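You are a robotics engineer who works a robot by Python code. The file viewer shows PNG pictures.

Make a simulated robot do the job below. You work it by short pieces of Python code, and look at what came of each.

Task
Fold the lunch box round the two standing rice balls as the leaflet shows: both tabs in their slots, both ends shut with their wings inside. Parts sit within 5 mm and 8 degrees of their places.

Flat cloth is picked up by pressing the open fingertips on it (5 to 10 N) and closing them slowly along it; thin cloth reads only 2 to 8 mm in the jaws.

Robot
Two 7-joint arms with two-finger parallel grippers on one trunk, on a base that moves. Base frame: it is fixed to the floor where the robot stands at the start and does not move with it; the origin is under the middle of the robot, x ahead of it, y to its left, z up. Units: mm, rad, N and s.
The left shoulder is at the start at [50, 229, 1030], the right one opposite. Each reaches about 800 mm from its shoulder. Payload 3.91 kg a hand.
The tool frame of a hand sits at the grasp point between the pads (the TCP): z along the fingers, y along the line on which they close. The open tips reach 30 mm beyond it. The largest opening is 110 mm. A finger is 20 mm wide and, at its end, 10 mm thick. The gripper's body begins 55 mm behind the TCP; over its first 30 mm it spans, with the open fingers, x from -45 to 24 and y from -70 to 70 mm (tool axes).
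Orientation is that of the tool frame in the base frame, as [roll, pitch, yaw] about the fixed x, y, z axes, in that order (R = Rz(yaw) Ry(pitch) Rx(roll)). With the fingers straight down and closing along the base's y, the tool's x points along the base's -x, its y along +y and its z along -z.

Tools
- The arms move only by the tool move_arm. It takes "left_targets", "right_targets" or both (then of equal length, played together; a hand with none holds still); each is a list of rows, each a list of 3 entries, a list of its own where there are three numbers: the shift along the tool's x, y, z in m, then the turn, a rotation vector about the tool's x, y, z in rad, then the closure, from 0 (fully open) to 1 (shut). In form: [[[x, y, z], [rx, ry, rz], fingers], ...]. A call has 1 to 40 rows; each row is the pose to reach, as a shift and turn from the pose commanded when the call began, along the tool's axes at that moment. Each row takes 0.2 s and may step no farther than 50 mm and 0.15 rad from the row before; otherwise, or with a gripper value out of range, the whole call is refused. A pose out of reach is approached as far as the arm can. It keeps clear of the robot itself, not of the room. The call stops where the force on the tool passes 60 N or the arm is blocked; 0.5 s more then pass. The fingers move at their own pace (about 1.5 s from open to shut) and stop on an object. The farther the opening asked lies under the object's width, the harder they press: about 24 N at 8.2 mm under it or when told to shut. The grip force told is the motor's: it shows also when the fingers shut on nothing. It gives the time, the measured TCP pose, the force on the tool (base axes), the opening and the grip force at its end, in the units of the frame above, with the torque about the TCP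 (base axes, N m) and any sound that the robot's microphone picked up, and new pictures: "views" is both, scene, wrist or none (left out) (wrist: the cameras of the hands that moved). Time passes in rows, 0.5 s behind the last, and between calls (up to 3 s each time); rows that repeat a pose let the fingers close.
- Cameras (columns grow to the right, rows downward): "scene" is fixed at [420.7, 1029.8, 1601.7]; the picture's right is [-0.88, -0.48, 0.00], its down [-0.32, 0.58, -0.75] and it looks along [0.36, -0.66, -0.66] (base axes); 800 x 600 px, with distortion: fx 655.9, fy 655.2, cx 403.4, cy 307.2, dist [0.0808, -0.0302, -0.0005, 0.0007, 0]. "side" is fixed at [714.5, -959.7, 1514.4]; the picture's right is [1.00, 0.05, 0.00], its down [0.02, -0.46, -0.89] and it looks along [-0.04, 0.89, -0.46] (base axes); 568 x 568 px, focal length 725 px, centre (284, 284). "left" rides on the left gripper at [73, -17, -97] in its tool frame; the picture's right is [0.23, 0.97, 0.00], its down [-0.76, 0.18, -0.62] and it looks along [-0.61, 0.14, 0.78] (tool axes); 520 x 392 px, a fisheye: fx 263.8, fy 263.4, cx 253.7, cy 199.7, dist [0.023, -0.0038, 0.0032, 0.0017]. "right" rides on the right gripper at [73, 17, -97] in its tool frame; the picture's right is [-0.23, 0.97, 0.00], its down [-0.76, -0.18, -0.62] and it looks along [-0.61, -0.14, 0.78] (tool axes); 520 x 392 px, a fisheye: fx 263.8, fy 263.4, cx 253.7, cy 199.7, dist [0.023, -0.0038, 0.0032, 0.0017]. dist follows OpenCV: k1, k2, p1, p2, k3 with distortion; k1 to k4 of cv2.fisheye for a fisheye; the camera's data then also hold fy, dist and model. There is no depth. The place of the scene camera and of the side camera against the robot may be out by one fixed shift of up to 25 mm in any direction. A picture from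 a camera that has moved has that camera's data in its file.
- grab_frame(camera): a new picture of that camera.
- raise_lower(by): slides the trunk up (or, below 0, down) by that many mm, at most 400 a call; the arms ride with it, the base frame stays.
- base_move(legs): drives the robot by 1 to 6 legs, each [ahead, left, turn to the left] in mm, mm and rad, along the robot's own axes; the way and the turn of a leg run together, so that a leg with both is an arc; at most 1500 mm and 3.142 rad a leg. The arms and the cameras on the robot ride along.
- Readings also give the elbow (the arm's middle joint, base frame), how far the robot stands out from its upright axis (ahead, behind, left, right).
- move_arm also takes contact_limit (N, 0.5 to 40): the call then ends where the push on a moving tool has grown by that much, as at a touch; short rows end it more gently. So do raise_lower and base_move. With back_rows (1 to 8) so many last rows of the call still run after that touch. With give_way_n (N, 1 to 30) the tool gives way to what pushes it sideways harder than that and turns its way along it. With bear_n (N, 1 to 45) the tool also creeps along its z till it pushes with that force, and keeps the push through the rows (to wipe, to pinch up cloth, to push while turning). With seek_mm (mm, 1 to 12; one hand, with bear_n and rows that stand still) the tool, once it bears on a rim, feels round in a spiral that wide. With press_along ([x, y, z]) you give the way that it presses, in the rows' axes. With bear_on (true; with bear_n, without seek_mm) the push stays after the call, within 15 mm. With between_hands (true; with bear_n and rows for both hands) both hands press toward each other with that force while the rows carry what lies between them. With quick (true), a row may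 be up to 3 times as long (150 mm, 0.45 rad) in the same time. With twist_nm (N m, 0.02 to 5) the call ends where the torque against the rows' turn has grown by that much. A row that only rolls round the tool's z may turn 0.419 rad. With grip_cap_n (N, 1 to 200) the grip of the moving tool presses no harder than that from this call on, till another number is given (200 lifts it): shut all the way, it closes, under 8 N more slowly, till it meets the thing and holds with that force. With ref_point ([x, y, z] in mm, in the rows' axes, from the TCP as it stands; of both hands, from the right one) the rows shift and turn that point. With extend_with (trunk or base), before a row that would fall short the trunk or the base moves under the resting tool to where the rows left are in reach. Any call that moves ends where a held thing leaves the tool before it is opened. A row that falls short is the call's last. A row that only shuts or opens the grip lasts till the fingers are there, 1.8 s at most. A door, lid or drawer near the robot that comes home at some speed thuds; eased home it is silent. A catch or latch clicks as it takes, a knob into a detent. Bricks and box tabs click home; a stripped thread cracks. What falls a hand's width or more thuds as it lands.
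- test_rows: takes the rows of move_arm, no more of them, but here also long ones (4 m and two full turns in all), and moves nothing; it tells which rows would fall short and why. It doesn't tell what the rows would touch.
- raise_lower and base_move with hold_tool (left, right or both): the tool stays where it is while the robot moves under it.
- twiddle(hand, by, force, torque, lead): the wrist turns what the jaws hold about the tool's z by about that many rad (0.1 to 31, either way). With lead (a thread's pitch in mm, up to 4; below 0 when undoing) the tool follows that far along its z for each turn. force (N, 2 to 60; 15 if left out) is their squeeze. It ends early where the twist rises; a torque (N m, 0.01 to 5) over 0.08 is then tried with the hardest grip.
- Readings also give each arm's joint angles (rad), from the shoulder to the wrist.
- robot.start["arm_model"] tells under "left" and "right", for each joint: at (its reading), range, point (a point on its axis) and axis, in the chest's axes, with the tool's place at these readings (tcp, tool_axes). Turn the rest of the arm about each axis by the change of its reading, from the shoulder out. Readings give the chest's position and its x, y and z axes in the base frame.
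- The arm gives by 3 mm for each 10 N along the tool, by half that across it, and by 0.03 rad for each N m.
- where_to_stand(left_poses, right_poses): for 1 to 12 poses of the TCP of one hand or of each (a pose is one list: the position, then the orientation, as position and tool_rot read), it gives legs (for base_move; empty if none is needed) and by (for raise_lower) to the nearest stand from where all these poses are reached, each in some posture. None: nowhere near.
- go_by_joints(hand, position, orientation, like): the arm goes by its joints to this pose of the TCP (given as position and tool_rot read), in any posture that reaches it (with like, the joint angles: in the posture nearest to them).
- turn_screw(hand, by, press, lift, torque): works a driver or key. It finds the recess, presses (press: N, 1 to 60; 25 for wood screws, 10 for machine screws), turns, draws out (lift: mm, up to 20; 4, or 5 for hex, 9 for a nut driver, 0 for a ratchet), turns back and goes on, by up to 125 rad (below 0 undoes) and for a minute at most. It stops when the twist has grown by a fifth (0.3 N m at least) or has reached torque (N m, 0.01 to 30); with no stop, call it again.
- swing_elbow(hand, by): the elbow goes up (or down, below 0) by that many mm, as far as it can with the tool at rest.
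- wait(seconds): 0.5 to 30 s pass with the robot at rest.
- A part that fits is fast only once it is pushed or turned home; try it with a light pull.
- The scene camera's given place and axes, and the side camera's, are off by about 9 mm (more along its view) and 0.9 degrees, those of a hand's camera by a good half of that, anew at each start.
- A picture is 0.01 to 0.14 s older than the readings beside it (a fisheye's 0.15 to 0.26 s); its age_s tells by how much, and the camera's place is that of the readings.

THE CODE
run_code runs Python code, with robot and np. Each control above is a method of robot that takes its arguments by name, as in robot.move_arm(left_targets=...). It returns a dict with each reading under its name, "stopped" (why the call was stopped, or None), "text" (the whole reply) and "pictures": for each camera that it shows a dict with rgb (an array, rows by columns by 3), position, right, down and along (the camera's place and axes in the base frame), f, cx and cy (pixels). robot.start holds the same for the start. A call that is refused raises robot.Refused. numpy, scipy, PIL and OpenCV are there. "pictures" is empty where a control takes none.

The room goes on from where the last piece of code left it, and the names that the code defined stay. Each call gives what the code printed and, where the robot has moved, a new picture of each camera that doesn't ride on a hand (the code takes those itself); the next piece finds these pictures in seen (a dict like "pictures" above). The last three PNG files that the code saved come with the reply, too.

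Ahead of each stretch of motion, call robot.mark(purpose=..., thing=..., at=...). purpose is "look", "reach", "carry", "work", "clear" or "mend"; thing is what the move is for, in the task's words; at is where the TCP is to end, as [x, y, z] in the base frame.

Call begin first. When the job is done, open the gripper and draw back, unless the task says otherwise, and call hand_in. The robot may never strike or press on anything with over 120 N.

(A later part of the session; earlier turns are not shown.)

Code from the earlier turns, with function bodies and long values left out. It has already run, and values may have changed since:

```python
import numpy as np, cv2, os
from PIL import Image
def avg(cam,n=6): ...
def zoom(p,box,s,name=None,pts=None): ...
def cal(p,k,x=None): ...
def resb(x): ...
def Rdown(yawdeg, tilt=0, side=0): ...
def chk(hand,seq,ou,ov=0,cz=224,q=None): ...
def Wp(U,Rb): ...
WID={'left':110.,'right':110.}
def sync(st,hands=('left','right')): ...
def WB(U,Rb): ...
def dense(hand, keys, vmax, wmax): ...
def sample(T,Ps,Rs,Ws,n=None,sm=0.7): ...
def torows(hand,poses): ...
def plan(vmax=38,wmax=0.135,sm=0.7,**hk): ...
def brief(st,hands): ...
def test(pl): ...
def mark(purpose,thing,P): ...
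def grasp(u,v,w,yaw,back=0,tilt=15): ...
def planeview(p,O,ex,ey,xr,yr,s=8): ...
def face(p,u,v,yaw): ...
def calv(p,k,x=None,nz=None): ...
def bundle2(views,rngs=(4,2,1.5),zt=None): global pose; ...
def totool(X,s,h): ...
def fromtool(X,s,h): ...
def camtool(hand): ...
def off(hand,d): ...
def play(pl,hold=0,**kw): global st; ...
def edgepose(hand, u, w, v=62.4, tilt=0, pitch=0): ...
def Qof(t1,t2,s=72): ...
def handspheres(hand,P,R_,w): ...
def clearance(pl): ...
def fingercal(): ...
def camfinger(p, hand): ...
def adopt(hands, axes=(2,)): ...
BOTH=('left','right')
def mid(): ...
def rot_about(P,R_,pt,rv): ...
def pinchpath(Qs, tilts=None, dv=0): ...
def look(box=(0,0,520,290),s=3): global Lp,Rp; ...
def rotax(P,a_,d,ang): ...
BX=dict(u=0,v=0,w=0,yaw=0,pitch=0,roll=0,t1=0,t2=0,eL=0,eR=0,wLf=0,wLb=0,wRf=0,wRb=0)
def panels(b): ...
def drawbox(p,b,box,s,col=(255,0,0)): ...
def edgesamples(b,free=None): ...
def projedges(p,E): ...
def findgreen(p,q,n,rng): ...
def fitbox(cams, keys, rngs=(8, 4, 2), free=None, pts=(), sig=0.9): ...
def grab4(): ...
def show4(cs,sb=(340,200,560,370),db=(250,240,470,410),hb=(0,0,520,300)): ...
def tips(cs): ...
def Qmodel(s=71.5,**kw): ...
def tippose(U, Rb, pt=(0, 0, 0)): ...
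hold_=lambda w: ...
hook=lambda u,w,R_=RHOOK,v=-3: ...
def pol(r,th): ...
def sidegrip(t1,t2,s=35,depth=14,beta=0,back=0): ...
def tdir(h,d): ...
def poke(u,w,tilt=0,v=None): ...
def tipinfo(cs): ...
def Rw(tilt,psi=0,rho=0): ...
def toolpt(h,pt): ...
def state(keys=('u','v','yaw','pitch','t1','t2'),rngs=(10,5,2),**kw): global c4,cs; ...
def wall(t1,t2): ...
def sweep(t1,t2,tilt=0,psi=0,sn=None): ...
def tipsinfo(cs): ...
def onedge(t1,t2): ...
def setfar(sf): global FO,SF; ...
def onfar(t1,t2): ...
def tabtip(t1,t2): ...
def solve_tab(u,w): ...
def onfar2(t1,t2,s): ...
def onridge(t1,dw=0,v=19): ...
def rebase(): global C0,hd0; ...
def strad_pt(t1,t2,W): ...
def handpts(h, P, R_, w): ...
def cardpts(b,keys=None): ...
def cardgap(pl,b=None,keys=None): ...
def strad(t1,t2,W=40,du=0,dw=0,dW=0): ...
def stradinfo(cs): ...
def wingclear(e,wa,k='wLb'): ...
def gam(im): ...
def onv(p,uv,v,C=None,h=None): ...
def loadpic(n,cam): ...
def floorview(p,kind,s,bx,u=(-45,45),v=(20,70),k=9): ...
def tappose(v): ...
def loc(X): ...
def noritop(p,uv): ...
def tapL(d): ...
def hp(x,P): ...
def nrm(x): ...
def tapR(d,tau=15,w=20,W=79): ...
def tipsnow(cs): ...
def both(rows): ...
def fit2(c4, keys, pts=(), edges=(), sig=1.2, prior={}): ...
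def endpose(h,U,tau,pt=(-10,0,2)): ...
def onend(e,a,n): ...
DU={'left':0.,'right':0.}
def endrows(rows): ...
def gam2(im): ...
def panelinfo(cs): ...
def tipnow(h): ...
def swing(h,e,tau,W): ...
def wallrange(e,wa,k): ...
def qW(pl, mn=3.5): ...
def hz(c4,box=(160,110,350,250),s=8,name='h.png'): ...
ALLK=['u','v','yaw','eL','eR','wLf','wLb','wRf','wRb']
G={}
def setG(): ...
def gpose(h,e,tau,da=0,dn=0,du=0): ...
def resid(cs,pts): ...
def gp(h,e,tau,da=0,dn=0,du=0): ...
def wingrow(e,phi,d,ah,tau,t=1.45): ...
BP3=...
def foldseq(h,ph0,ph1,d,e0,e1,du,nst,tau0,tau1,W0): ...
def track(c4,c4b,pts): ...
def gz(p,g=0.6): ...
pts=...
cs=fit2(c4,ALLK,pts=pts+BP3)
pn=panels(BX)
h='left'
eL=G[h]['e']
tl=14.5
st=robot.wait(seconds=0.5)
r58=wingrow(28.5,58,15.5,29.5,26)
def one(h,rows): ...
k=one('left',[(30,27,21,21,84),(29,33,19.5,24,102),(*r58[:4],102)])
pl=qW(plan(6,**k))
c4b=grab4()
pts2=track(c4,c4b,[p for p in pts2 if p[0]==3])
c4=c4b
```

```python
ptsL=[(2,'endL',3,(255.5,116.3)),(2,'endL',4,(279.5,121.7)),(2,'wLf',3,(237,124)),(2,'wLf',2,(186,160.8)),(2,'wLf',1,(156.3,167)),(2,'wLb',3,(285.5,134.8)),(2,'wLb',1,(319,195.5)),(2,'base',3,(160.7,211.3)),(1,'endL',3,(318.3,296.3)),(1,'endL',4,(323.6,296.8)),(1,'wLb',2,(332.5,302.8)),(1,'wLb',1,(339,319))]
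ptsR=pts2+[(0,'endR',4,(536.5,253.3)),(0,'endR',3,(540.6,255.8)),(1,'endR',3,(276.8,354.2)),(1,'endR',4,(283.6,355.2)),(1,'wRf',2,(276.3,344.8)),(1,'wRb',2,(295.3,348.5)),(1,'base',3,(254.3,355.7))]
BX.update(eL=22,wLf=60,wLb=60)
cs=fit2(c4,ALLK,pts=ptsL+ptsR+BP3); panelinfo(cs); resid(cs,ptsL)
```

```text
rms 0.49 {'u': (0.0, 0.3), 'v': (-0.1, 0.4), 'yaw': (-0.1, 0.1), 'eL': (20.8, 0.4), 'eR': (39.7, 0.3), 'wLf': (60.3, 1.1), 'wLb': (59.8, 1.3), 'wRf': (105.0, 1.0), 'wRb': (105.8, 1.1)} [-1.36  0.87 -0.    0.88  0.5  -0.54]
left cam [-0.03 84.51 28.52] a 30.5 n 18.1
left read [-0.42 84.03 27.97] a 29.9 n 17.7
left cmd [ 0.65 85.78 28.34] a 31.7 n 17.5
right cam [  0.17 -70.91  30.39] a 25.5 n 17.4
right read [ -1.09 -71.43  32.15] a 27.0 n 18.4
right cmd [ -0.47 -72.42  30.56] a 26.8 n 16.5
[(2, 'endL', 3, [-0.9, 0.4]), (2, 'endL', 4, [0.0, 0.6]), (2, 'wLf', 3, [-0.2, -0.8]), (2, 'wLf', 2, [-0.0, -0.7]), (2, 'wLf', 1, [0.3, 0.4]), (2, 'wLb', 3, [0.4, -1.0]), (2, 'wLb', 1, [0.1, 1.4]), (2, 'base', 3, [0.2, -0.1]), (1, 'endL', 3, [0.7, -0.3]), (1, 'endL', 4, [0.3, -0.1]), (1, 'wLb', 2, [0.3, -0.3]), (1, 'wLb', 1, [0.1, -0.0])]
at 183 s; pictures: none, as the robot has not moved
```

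```python
e0=20.8
pl=qW(plan(9,**one('left',[(e0,42,13,25,96),(e0,52,4.0,24,78)])))
pl['left']+=one('left',[(e0,52,4.0,24,66),(e0+0.4,52,4.0,24,54.5)])['left']
print([round(float(x[2]),1) for x in pl['left']]); cardgap(pl)
mark('mend','the left end of the lunch box',pl['left'][-1][0])
play(pl)
if not st['stopped']:
    up=one('left',[(e,52+max(0,e-52)/12*0.6,4.6,24-11*(e-e0)/(64.5-e0),54.5) for e in (26,34,42,50,57,64.5)])
    pl=plan(6,**up); clearance(pl); play(pl,hold=1)
    pk=cal(avg('left',2),'left'); ps=calv(avg('side',2),'side')
if not st['stopped']:
    r58=wingrow(28.5,60,15.5,29.5,26)
    k=one('left',[(55,52.3,4.8,16,54.5),(45,52,4.8,20,54.5),(37,52,5.5,23,54.5),(32,50,9,24,84),(29,43,13,25,101),(*r58[:4],101)])
    pl=qW(plan(8,**k)); print([round(float(x[2]),1) for x in pl['left']])
    mark('reach','the left wings of the lunch box',pl['left'][-1][0])
    play(pl,hold=1)
c4b=grab4(); pts2=track(c4,c4b,pts2); c4=c4b
Image.fromarray(np.vstack([zoom(gz(c4[2][1]),(140,100,340,240),7),zoom(gz(pk),(140,120,340,260),7)])).save('h.png')
Image.fromarray(np.hstack([zoom(gz(c4[0][1]),(500,240,560,320),10),zoom(gz(c4[1][1]),(250,280,345,360),10)])).save('f.png')
```

```text
[102.0, 98.3, 92.2, 82.5, 78.0, 78.0, 66.0, 54.5]
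left card gap [4. 5. 7. 9. 9. 9. 5. 1.]
t=185.7 stopped=None
 left: box [ -0.67 130.72  43.99] err [-1.47 -0.05 -0.64] rot [-0.52 -0.12 -0.05] F [ 0.17  0.15 -0.2 ] w 55.3 g 0.0 q [ 2.03  0.73 -2.2   1.91 -1.06  0.82  2.47]
 # left joints allow a turn about the tool's z of: [5.585, -0.873]
hand-hand 122.0 10 leaflet 94.0 0 table 82.0 q {'left': array([ 2.13,  0.52, -2.18,  1.84, -1.04,  0.97,  2.62]), 'right': array([ 1.88,  0.66, -1.94,  1.84, -1.25,  1.12,  2.62])}
t=188.3 stopped=None
 left: box [-0.21 96.67 72.79] err [-1.01 -0.72 -2.42] rot [-0.42  0.11  0.05] F [0.32 1.12 0.8 ] w 54.4 g 0.3 q [ 2.13  0.51 -2.18  1.85 -1.05  0.97  2.63]
 # left joints allow a turn about the tool's z of: [5.76, -0.698]
[54.5, 54.5, 54.5, 54.5, 54.5, 68.5, 83.3, 101.0, 101.0, 101.0, 101.0]
t=190.8 stopped=None
 left: box [ -1.77 106.71  48.79] err [-2.57 -0.75 -0.26] rot [-0.58 -0.24 -0.05] F [ 0.4  -0.72  0.2 ] w 100.7 g 0.1 q [ 2.01  0.69 -2.17  1.9  -1.05  0.79  2.5 ]
 # left joints allow a turn about the tool's z of: [5.585, -0.873]
[[1.399999976158142, 7.699999809265137], [1.7999999523162842, 7.900000095367432], [0.5, 4.900000095367432], [0.6000000238418579, 1.7000000476837158], [5.300000190734863, 7.900000095367432], [-1.7000000476837158, -0.30000001192092896], [0.30000001192092896, -2.4000000953674316]]
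at 191 s; pictures: scene, side, h.png, f.png
```

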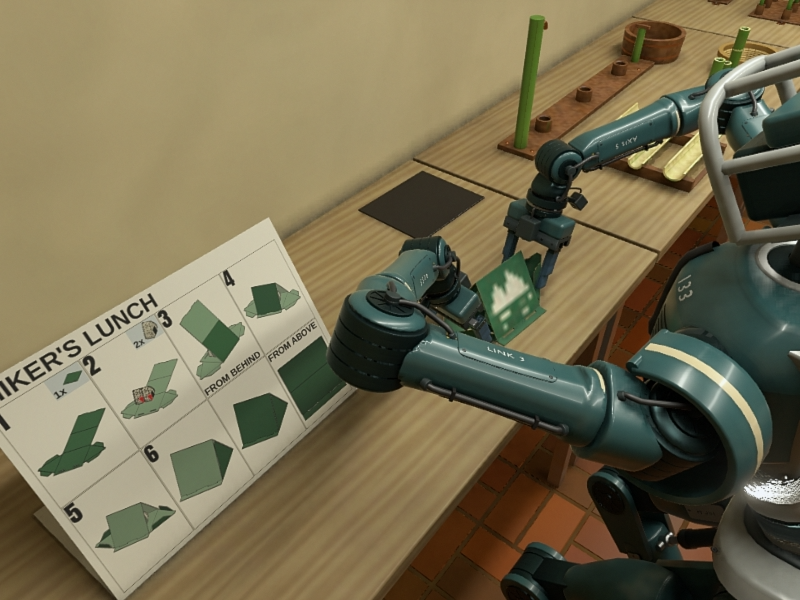

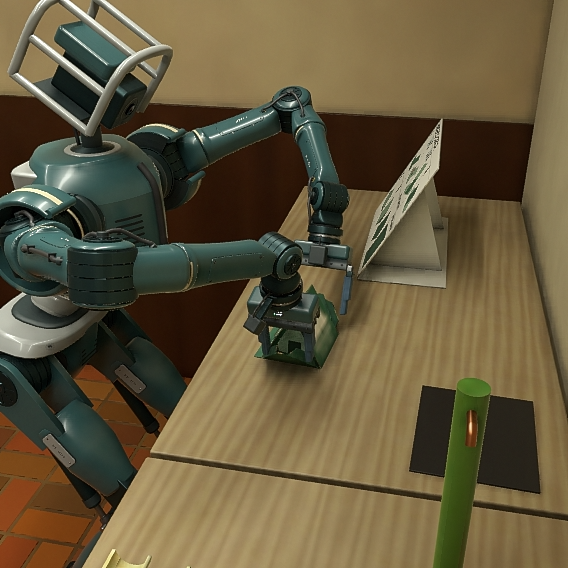

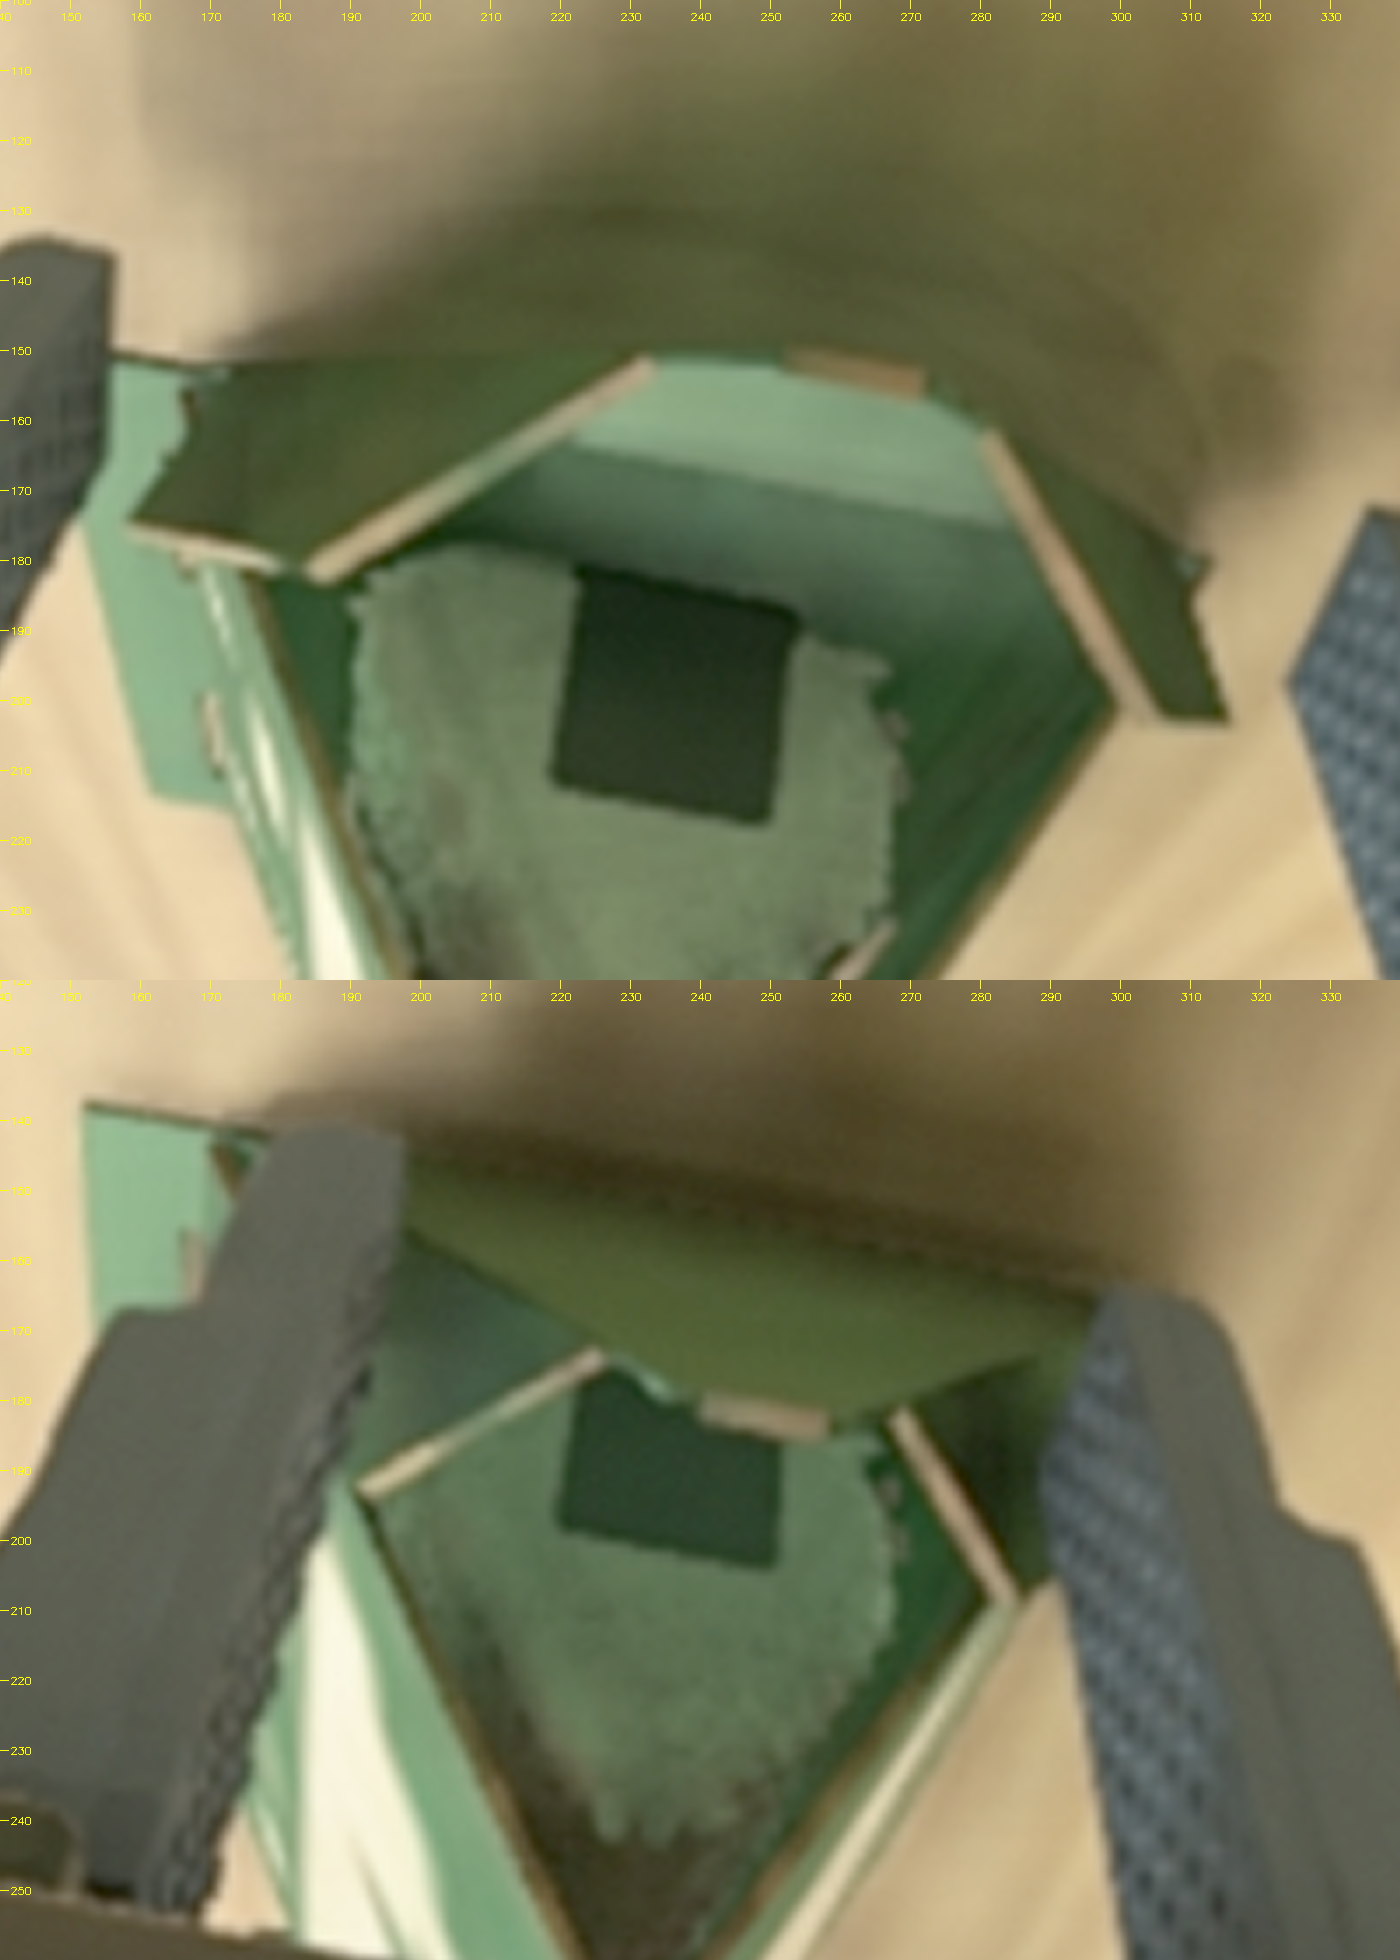

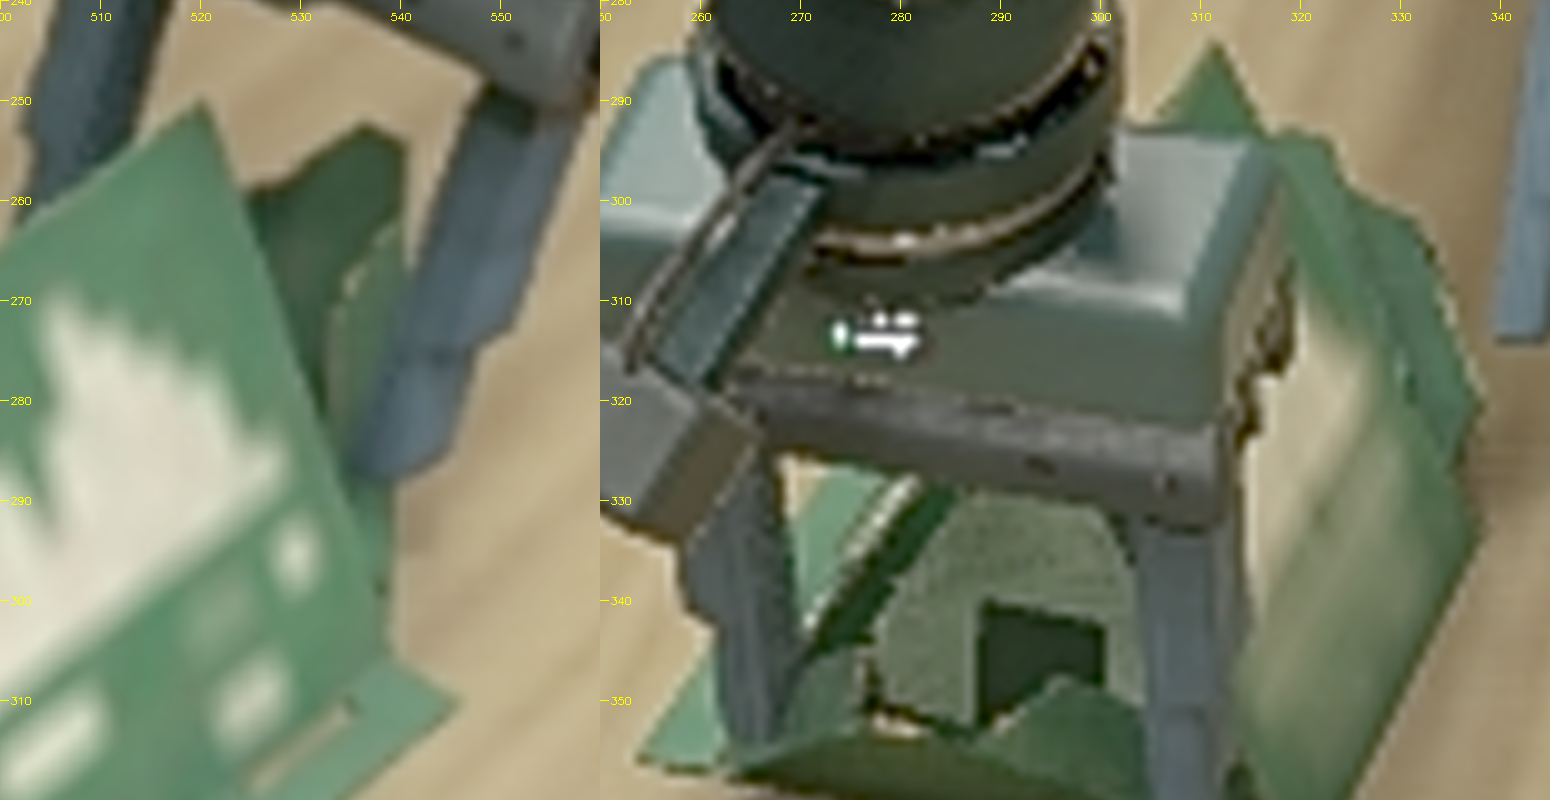

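```python
Image.fromarray(zoom(gz(c4[3][1]),(170,110,370,240),7)).save('h.png')
Image.fromarray(np.hstack([zoom(gz(c4[0][1]),(465,240,555,355),8),zoom(gz(c4[1][1]),(245,270,345,385),8)])).save('f.png')
```

```text
at 191 s; pictures: h.png, f.png
```

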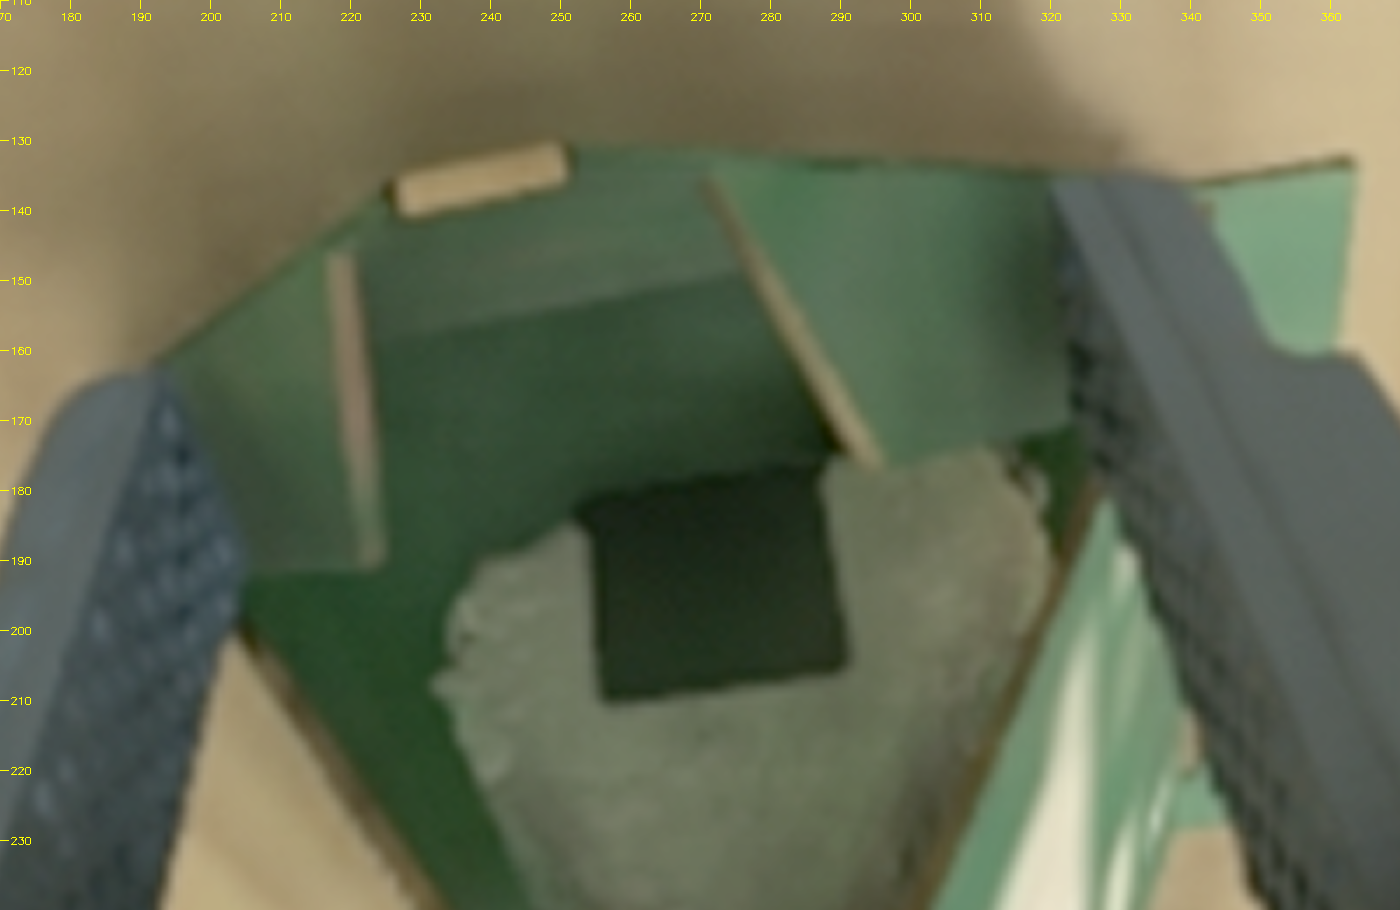

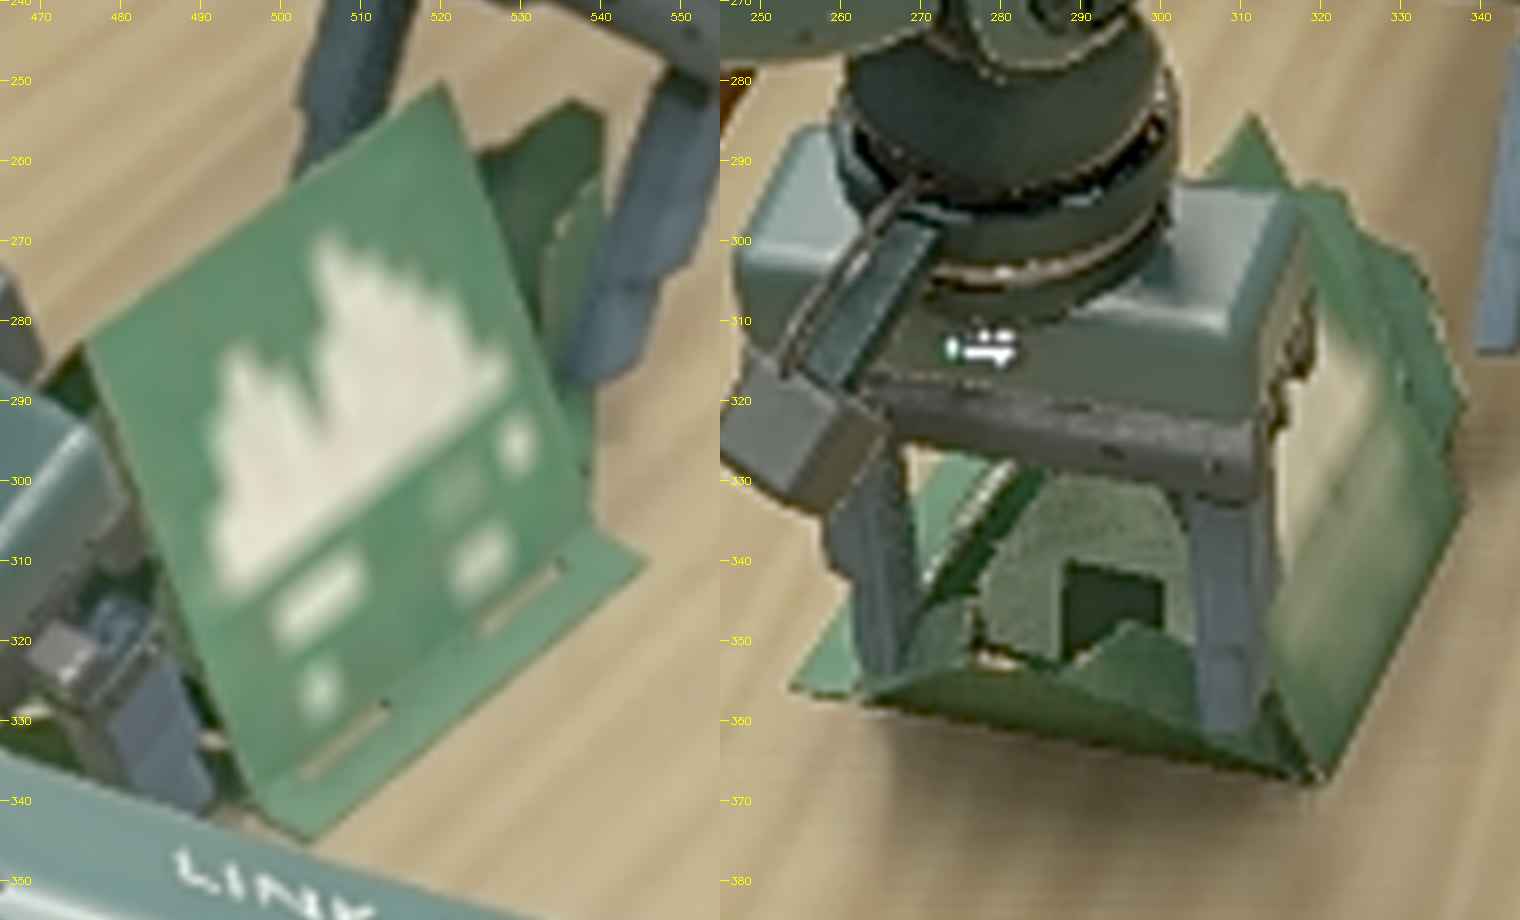

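```python
ptsL=[(2,'endL',3,(250.3,151)),(2,'endL',4,(274,155.3)),(2,'wLf',3,(233.2,152)),(2,'wLf',2,(184.5,182)),(2,'wLf',1,(158,175.5)),(2,'wLb',3,(281,162)),(2,'wLb',2,(303,202.3)),(2,'wLb',1,(315.8,203.5)),(2,'base',3,(161.5,213.3)),(1,'endL',3,(317.5,293)),(1,'endL',4,(322.8,293.5)),(1,'wLb',2,(331.8,301.8)),(1,'wLb',1,(338.4,320))]
ptsR3=[(3,'endR',4,(225,138.3)),(3,'endR',3,(252.7,132.5)),(3,'wRb',3,(218.5,146)),(3,'wRb',2,(223,190.7)),(3,'wRf',3,(271,135.5)),(3,'wRf',2,(294.7,176.7)),(3,'base',3,(363.6,132.8))]
ptsR=ptsR3+[(0,'endR',4,(536.7,252.2)),(0,'endR',3,(540.8,254.8)),(1,'endR',3,(276.8,352)),(1,'endR',4,(283.6,353)),(1,'wRb',2,(295.5,347.5))]
BP4=[(0,'base',3,(546,310.5)),(0,'base',0,(503.5,345.3)),(0,'back',2,(520.3,250)),(0,'back',1,(475.3,282.5)),(1,'back',1,(311.5,284.2)),(1,'base',1,(338.2,333.3)),(1,'base',2,(320.7,368)),(1,'base',3,(253.7,356))]
BX.update(eL=27,eR=42)
cs=fit2(c4,ALLK,pts=ptsL+ptsR+BP4); panelinfo(cs); resid(cs,ptsL+ptsR+BP4)
```

```text
rms 0.53 {'u': (-0.0, 0.3), 'v': (-2.5, 0.5), 'yaw': (-0.1, 0.1), 'eL': (28.5, 0.4), 'eR': (43.0, 0.3), 'wLf': (59.5, 1.2), 'wLb': (60.0, 1.5), 'wRf': (107.7, 1.0), 'wRb': (105.3, 1.1)} [-1.47  0.12 -0.03  0.79  0.58 -1.26]
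left cam [-0.85 88.99 28.39] a 36.6 n 11.6
left read [-1.6  86.97 28.3 ] a 34.7 n 12.5
left cmd [ 0.66 87.82 28.47] a 35.6 n 12.3
right cam [  0.33 -68.97  30.97] a 25.4 n 17.6
right read [ -0.92 -68.93  32.25] a 26.2 n 18.6
right cmd [ -0.37 -70.05  30.56] a 25.9 n 16.6
[(2, 'endL', 3, [-1.0, 0.1]), (2, 'endL', 4, [-0.0, 0.9]), (2, 'wLf', 3, [-0.3, -0.6]), (2, 'wLf', 2, [0.2, -0.6]), (2, 'wLf', 1, [0.1, 0.1]), (2, 'wLb', 3, [0.2, -0.9]), (2, 'wLb', 2, [1.3, 0.8]), (2, 'wLb', 1, [-0.4, 0.5]), (2, 'base', 3, [0.5, -0.5]), (1, 'endL', 3, [0.7, 0.0]), (1, 'endL', 4, [0.3, 0.3]), (1, 'wLb', 2, [0.1, -0.4]), (1, 'wLb', 1, [0.0, -0.3]), (3, 'endR', 4, [-0.3, 1.1]), (3, 'endR', 3, [0.4, 0.8]), (3, 'wRb', 3, [-1.6, -0.5]), (3, 'wRb', 2, [-0.0, -0.3]), (3, 'wRf', 3, [0.7, -1.6]), (3, 'wRf', 2, [0.0, -0.1]), (3, 'base', 3, [0.0, 0.5]), (0, 'endR', 4, [-0.6, -0.3]), (0, 'endR', 3, [-0.0, -0.6]), (1, 'endR', 3, [0.0, 0.2]), (1, 'endR', 4, [-0.9, 0.2]), (1, 'wRb', 2, [0.9, 0.3]), (0, 'base', 3, [0.4, -0.1]), (0, 'base', 0, [-0.0, 0.9]), (0, 'back', 2, [0.1, 0.9]), (0, 'back', 1, [-0.4, 1.4]), (1, 'back', 1, [-0.3, 0.2]), (1, 'base', 1, [-0.0, 0.3]), (1, 'base', 2, [0.2, 0.1]), (1, 'base', 3, [-0.3, 0.1])]
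at 191 s; pictures: none, as the robot has not moved
```

```python
rebase()
DU['left']=1.0
es=[28.5,28.7,29.3,29.7,29.7,29.7]; ph=[60,70,80,89,97,105]
rows=[wingrow(e,p,15.0,30,26) for e,p in zip(es,ph)]
print(np.round(rows,1))
Ws=[95]+[r[4] for r in rows]
seq=[(*r[:4],w) for r,w in zip(rows,Ws)]+[(29.6,*rows[-1][1:4],Ws[-1]),(29.55,*rows[-1][1:4],Ws[-1]),(29.5,*rows[-1][1:4],Ws[-1])]
print(np.round(np.diff(Ws),1))
for i in range(1,len(Ws)): assert Ws[i-1]-Ws[i]>3.1
pl=one('left',seq)
mark('work','the left wings of the lunch box',pl['left'][-1][0])
play(pl)
c4b=grab4(); ptsR3=track(c4,c4b,ptsR3); c4=c4b
Image.fromarray(np.vstack([zoom(gz(c4[2][1]),(140,110,340,250),7),zoom(gz(c4[3][1]),(170,110,370,240),7,pts=[p[3] for p in ptsR3])])).save('h.png')
Image.fromarray(np.hstack([zoom(gz(c4[0][1]),(465,240,555,355),8),zoom(gz(c4[1][1]),(245,270,345,385),8)])).save('f.png')
```

```text
C0 [693.49 170.8  802.41] hd -15.182975696545558
[[28.5 33.8 13.  26.  87.8]
 [28.7 32.6 14.1 26.  83.7]
 [29.3 31.3 14.8 26.  79.3]
 [29.7 30.1 15.  26.  75.3]
 [29.7 29.1 14.9 26.  71.7]
 [29.7 28.1 14.5 26.  68.1]]
[-7.2 -4.1 -4.4 -4.1 -3.6 -3.6]
t=192.8 stopped=None
 left: box [ -1.3  100.68  47.19] err [-2.3  -1.15 -0.57] rot [-0.32 -0.36  0.35] F [-0.23  1.6   1.7 ] w 67.9 g 1.1 q [ 2.    0.66 -2.16  1.89 -1.05  0.79  2.5 ]
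 # left joints allow a turn about the tool's z of: [5.585, -0.873]
[[-0.1, -2.0], [-0.9, -2.1], [-0.1, -1.4], [-0.1, -0.5], [-4.8, -3.4], [0.2, -0.4], [0.2, 0.3]]
at 193 s; pictures: scene, side, h.png, f.png
```

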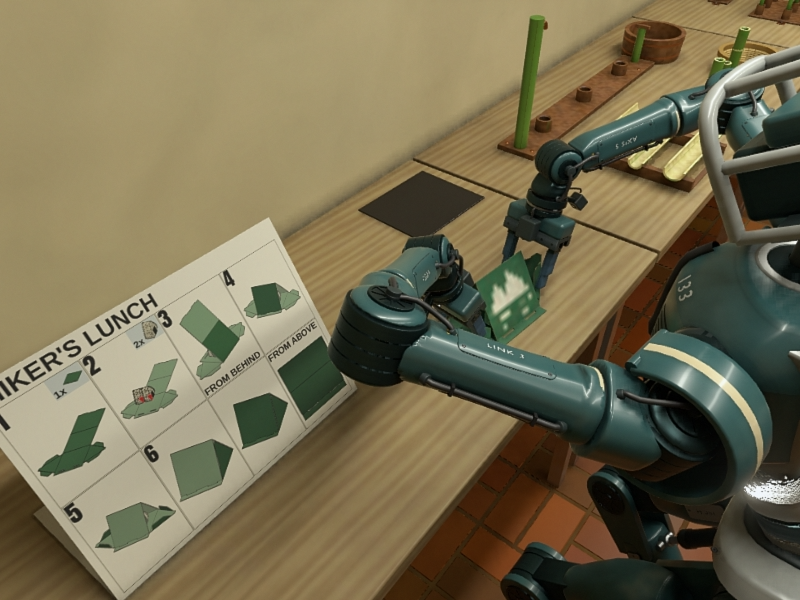

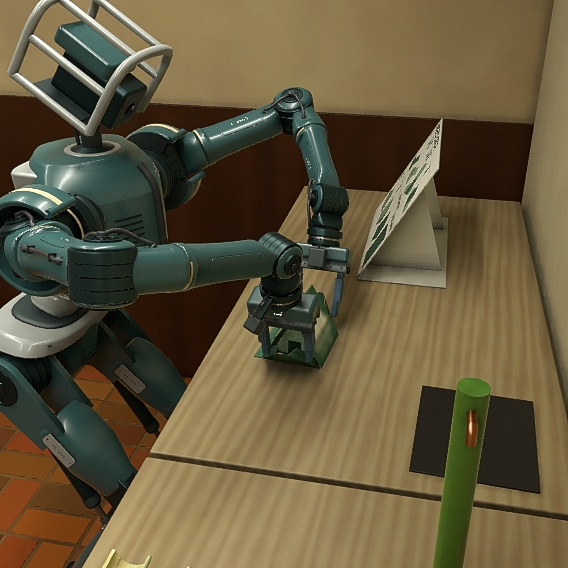

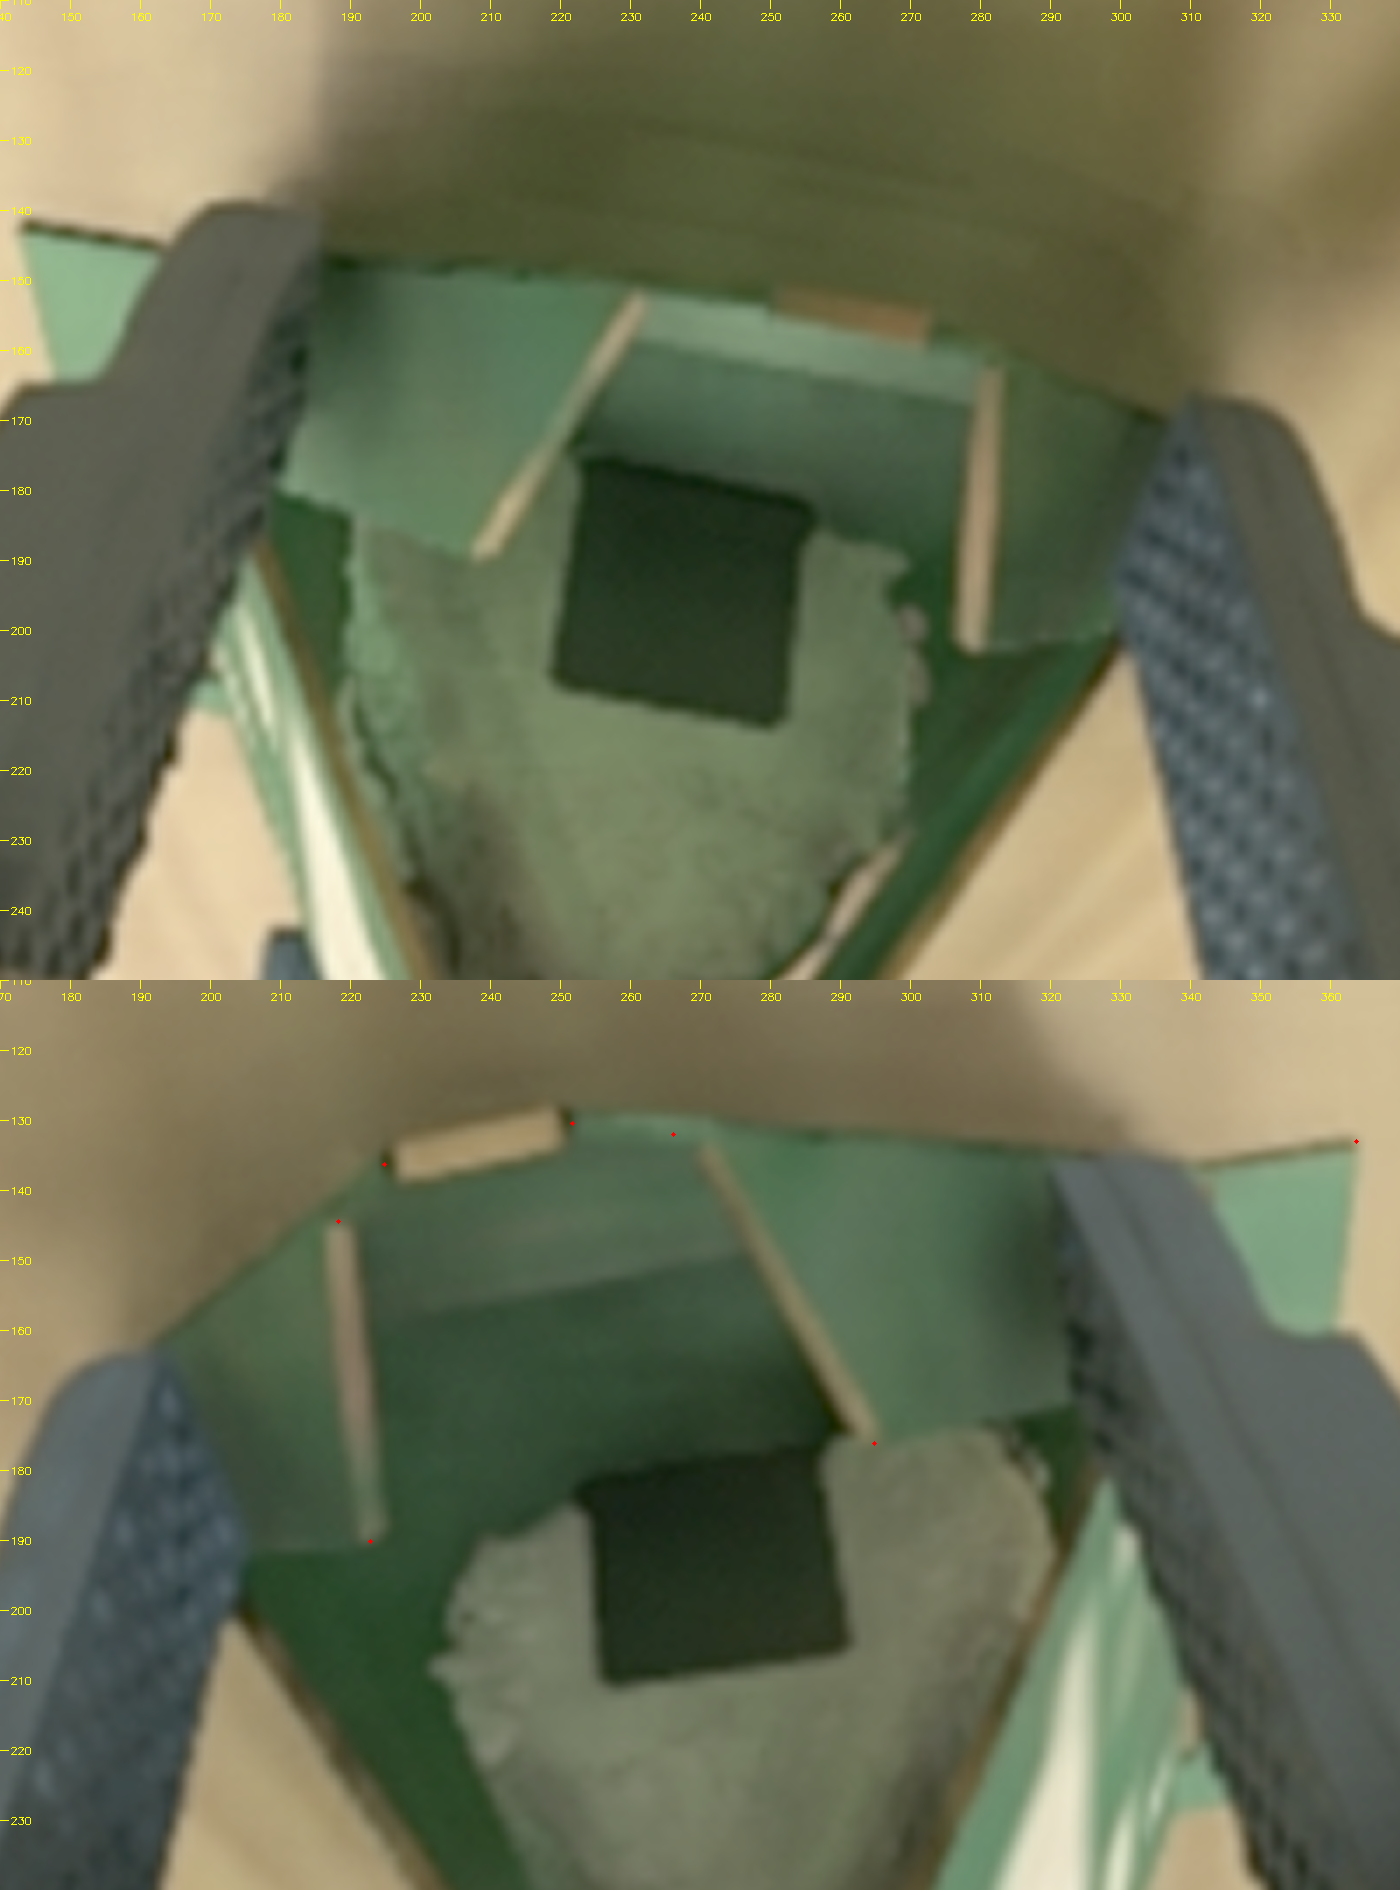

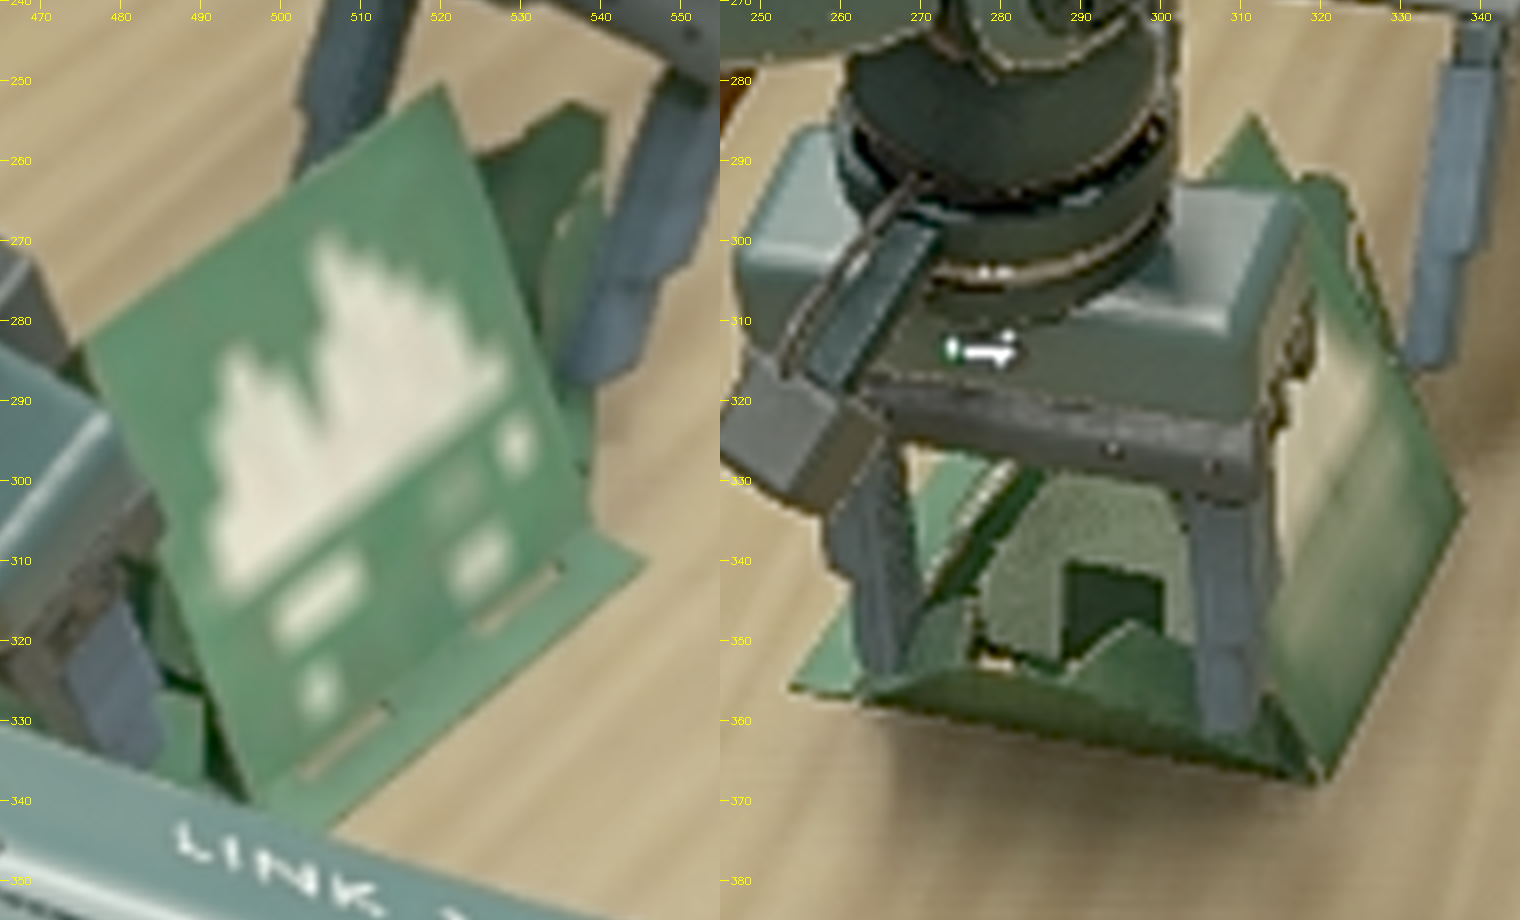

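```python
ptsL=[(2,'endL',3,(248.3,152.5)),(2,'endL',4,(274.5,157.3)),(2,'wLf',3,(231.3,152)),(2,'wLf',2,(208.5,189.7)),(2,'wLb',3,(281.3,162.3)),(2,'wLb',2,(278.2,203)),(2,'base',0,(142.8,141.7)),(1,'endL',3,(317.3,291.6)),(1,'endL',4,(322.6,292.2)),(0,'wLf',1,(490.3,327.3))]
ptsR3=[p if p[1:3]!=('wRf',3) else (3,'wRf',3,(270.3,133.8)) for p in ptsR3]
ptsR=ptsR3+[(0,'endR',4,(536.7,252.4)),(0,'endR',3,(540.8,255)),(1,'endR',3,(276.8,352.4)),(1,'endR',4,(283.6,353.4)),(1,'wRb',2,(295.5,347.7))]
BP4=[p for p in BP4 if p[:3]!=(0,'base',0)]
BX.update(eL=31,wLf=104,wLb=104)
cs=fit2(c4,ALLK,pts=ptsL+ptsR+BP4); panelinfo(cs); resid(cs,ptsL)
```

```text
rms 0.59 {'u': (-0.0, 0.3), 'v': (0.2, 0.5), 'yaw': (0.0, 0.2), 'eL': (31.9, 0.5), 'eR': (42.4, 0.4), 'wLf': (106.3, 1.0), 'wLb': (105.1, 1.3), 'wRf': (107.2, 1.0), 'wRb': (105.5, 1.2)} [-0.79  0.64 -0.58  0.78  0.61 -1.09]
left cam [ 0.08 79.07 26.56] a 27.8 n 13.1
left read [-1.11 78.24 26.75] a 27.2 n 13.7
left cmd [ 1.09 79.53 27.18] a 28.5 n 13.4
right cam [  0.34 -69.12  30.78] a 25.2 n 17.7
right read [ -0.97 -69.21  32.15] a 26.2 n 18.6
right cmd [ -0.36 -70.2   30.56] a 25.8 n 16.8
[(2, 'endL', 3, [-0.7, 0.4]), (2, 'endL', 4, [0.2, 1.1]), (2, 'wLf', 3, [-0.9, -0.6]), (2, 'wLf', 2, [-0.1, -0.2]), (2, 'wLb', 3, [1.8, -0.3]), (2, 'wLb', 2, [0.2, -0.7]), (2, 'base', 0, [0.1, 1.4]), (1, 'endL', 3, [0.5, -0.0]), (1, 'endL', 4, [0.2, 0.1]), (0, 'wLf', 1, [-0.3, 0.8])]
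at 193 s; pictures: none, as the robot has not moved
```

```python
setG(); h='left'
k={h:[(*gpose(h,G[h]['e']+(47-G[h]['e'])*f,26-16.5*f),WID[h]) for f in np.linspace(0.25,1,4)]}
pl=plan(2.5,wmax=0.05,**k); print(len(pl['left'])); test(pl); clearance(pl)
mark('work','the left end of the lunch box, wings inside',pl['left'][-1][0])
play(pl,hold=1)
c4b=grab4(); ptsR3=track(c4,c4b,ptsR3); pL=track(c4,c4b,[p for p in ptsL if p[0]==2]); c4=c4b
Image.fromarray(np.vstack([zoom(gz(c4[2][1]),(140,110,340,250),7,pts=[p[3] for p in pL]),zoom(gz(c4[3][1]),(170,110,370,240),7,pts=[p[3] for p in ptsR3])])).save('h.png')
Image.fromarray(np.hstack([zoom(gz(c4[0][1]),(465,240,555,355),8),zoom(gz(c4[1][1]),(245,270,345,385),8)])).save('f.png')
```

```text
{'left': {'u': np.float64(1.0000000000000189), 'e': 31.862421761126996, 'a': np.float64(28.632246473751394), 'n': np.float64(13.319976914939572)}, 'right': {'u': np.float64(-0.36859933407329787), 'e': 42.35783125568132, 'a': np.float64(25.73334701071407), 'n': np.float64(16.87376260710247)}}
10
10 rows: every row is in reach
hand-hand 103.0 9 leaflet 109.0 0 table 82.0 q {'left': array([ 2.1 ,  0.43, -2.2 ,  1.81, -1.07,  0.97,  2.68]), 'right': array([ 1.88,  0.66, -1.94,  1.84, -1.25,  1.12,  2.62])}
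t=195.1 stopped=None
 left: box [-1.72 86.57 56.69] err [-2.72 -0.43 -0.03] rot [-0.44 -0.01  0.33] F [-0.25  0.14 -0.2 ] w 67.9 g 0.8 q [ 2.1   0.43 -2.2   1.82 -1.08  0.96  2.68]
 # left joints allow a turn about the tool's z of: [5.76, -0.524]
[[0.10000000149011612, 2.4000000953674316], [1.0, 2.5], [-0.0, 1.7999999523162842], [0.10000000149011612, 0.20000000298023224], [2.3, 1.6], [-0.6000000238418579, 0.10000000149011612], [-0.10000000149011612, -0.6000000238418579]]
[[-18.2, -30.7], [11.5, -31.4], [14.2, -37.0], [6.2, -26.2], [3.0, -36.4], [-6.6, -48.4], [-0.0, 3.1]]
at 195 s; pictures: scene, side, h.png, f.png
```

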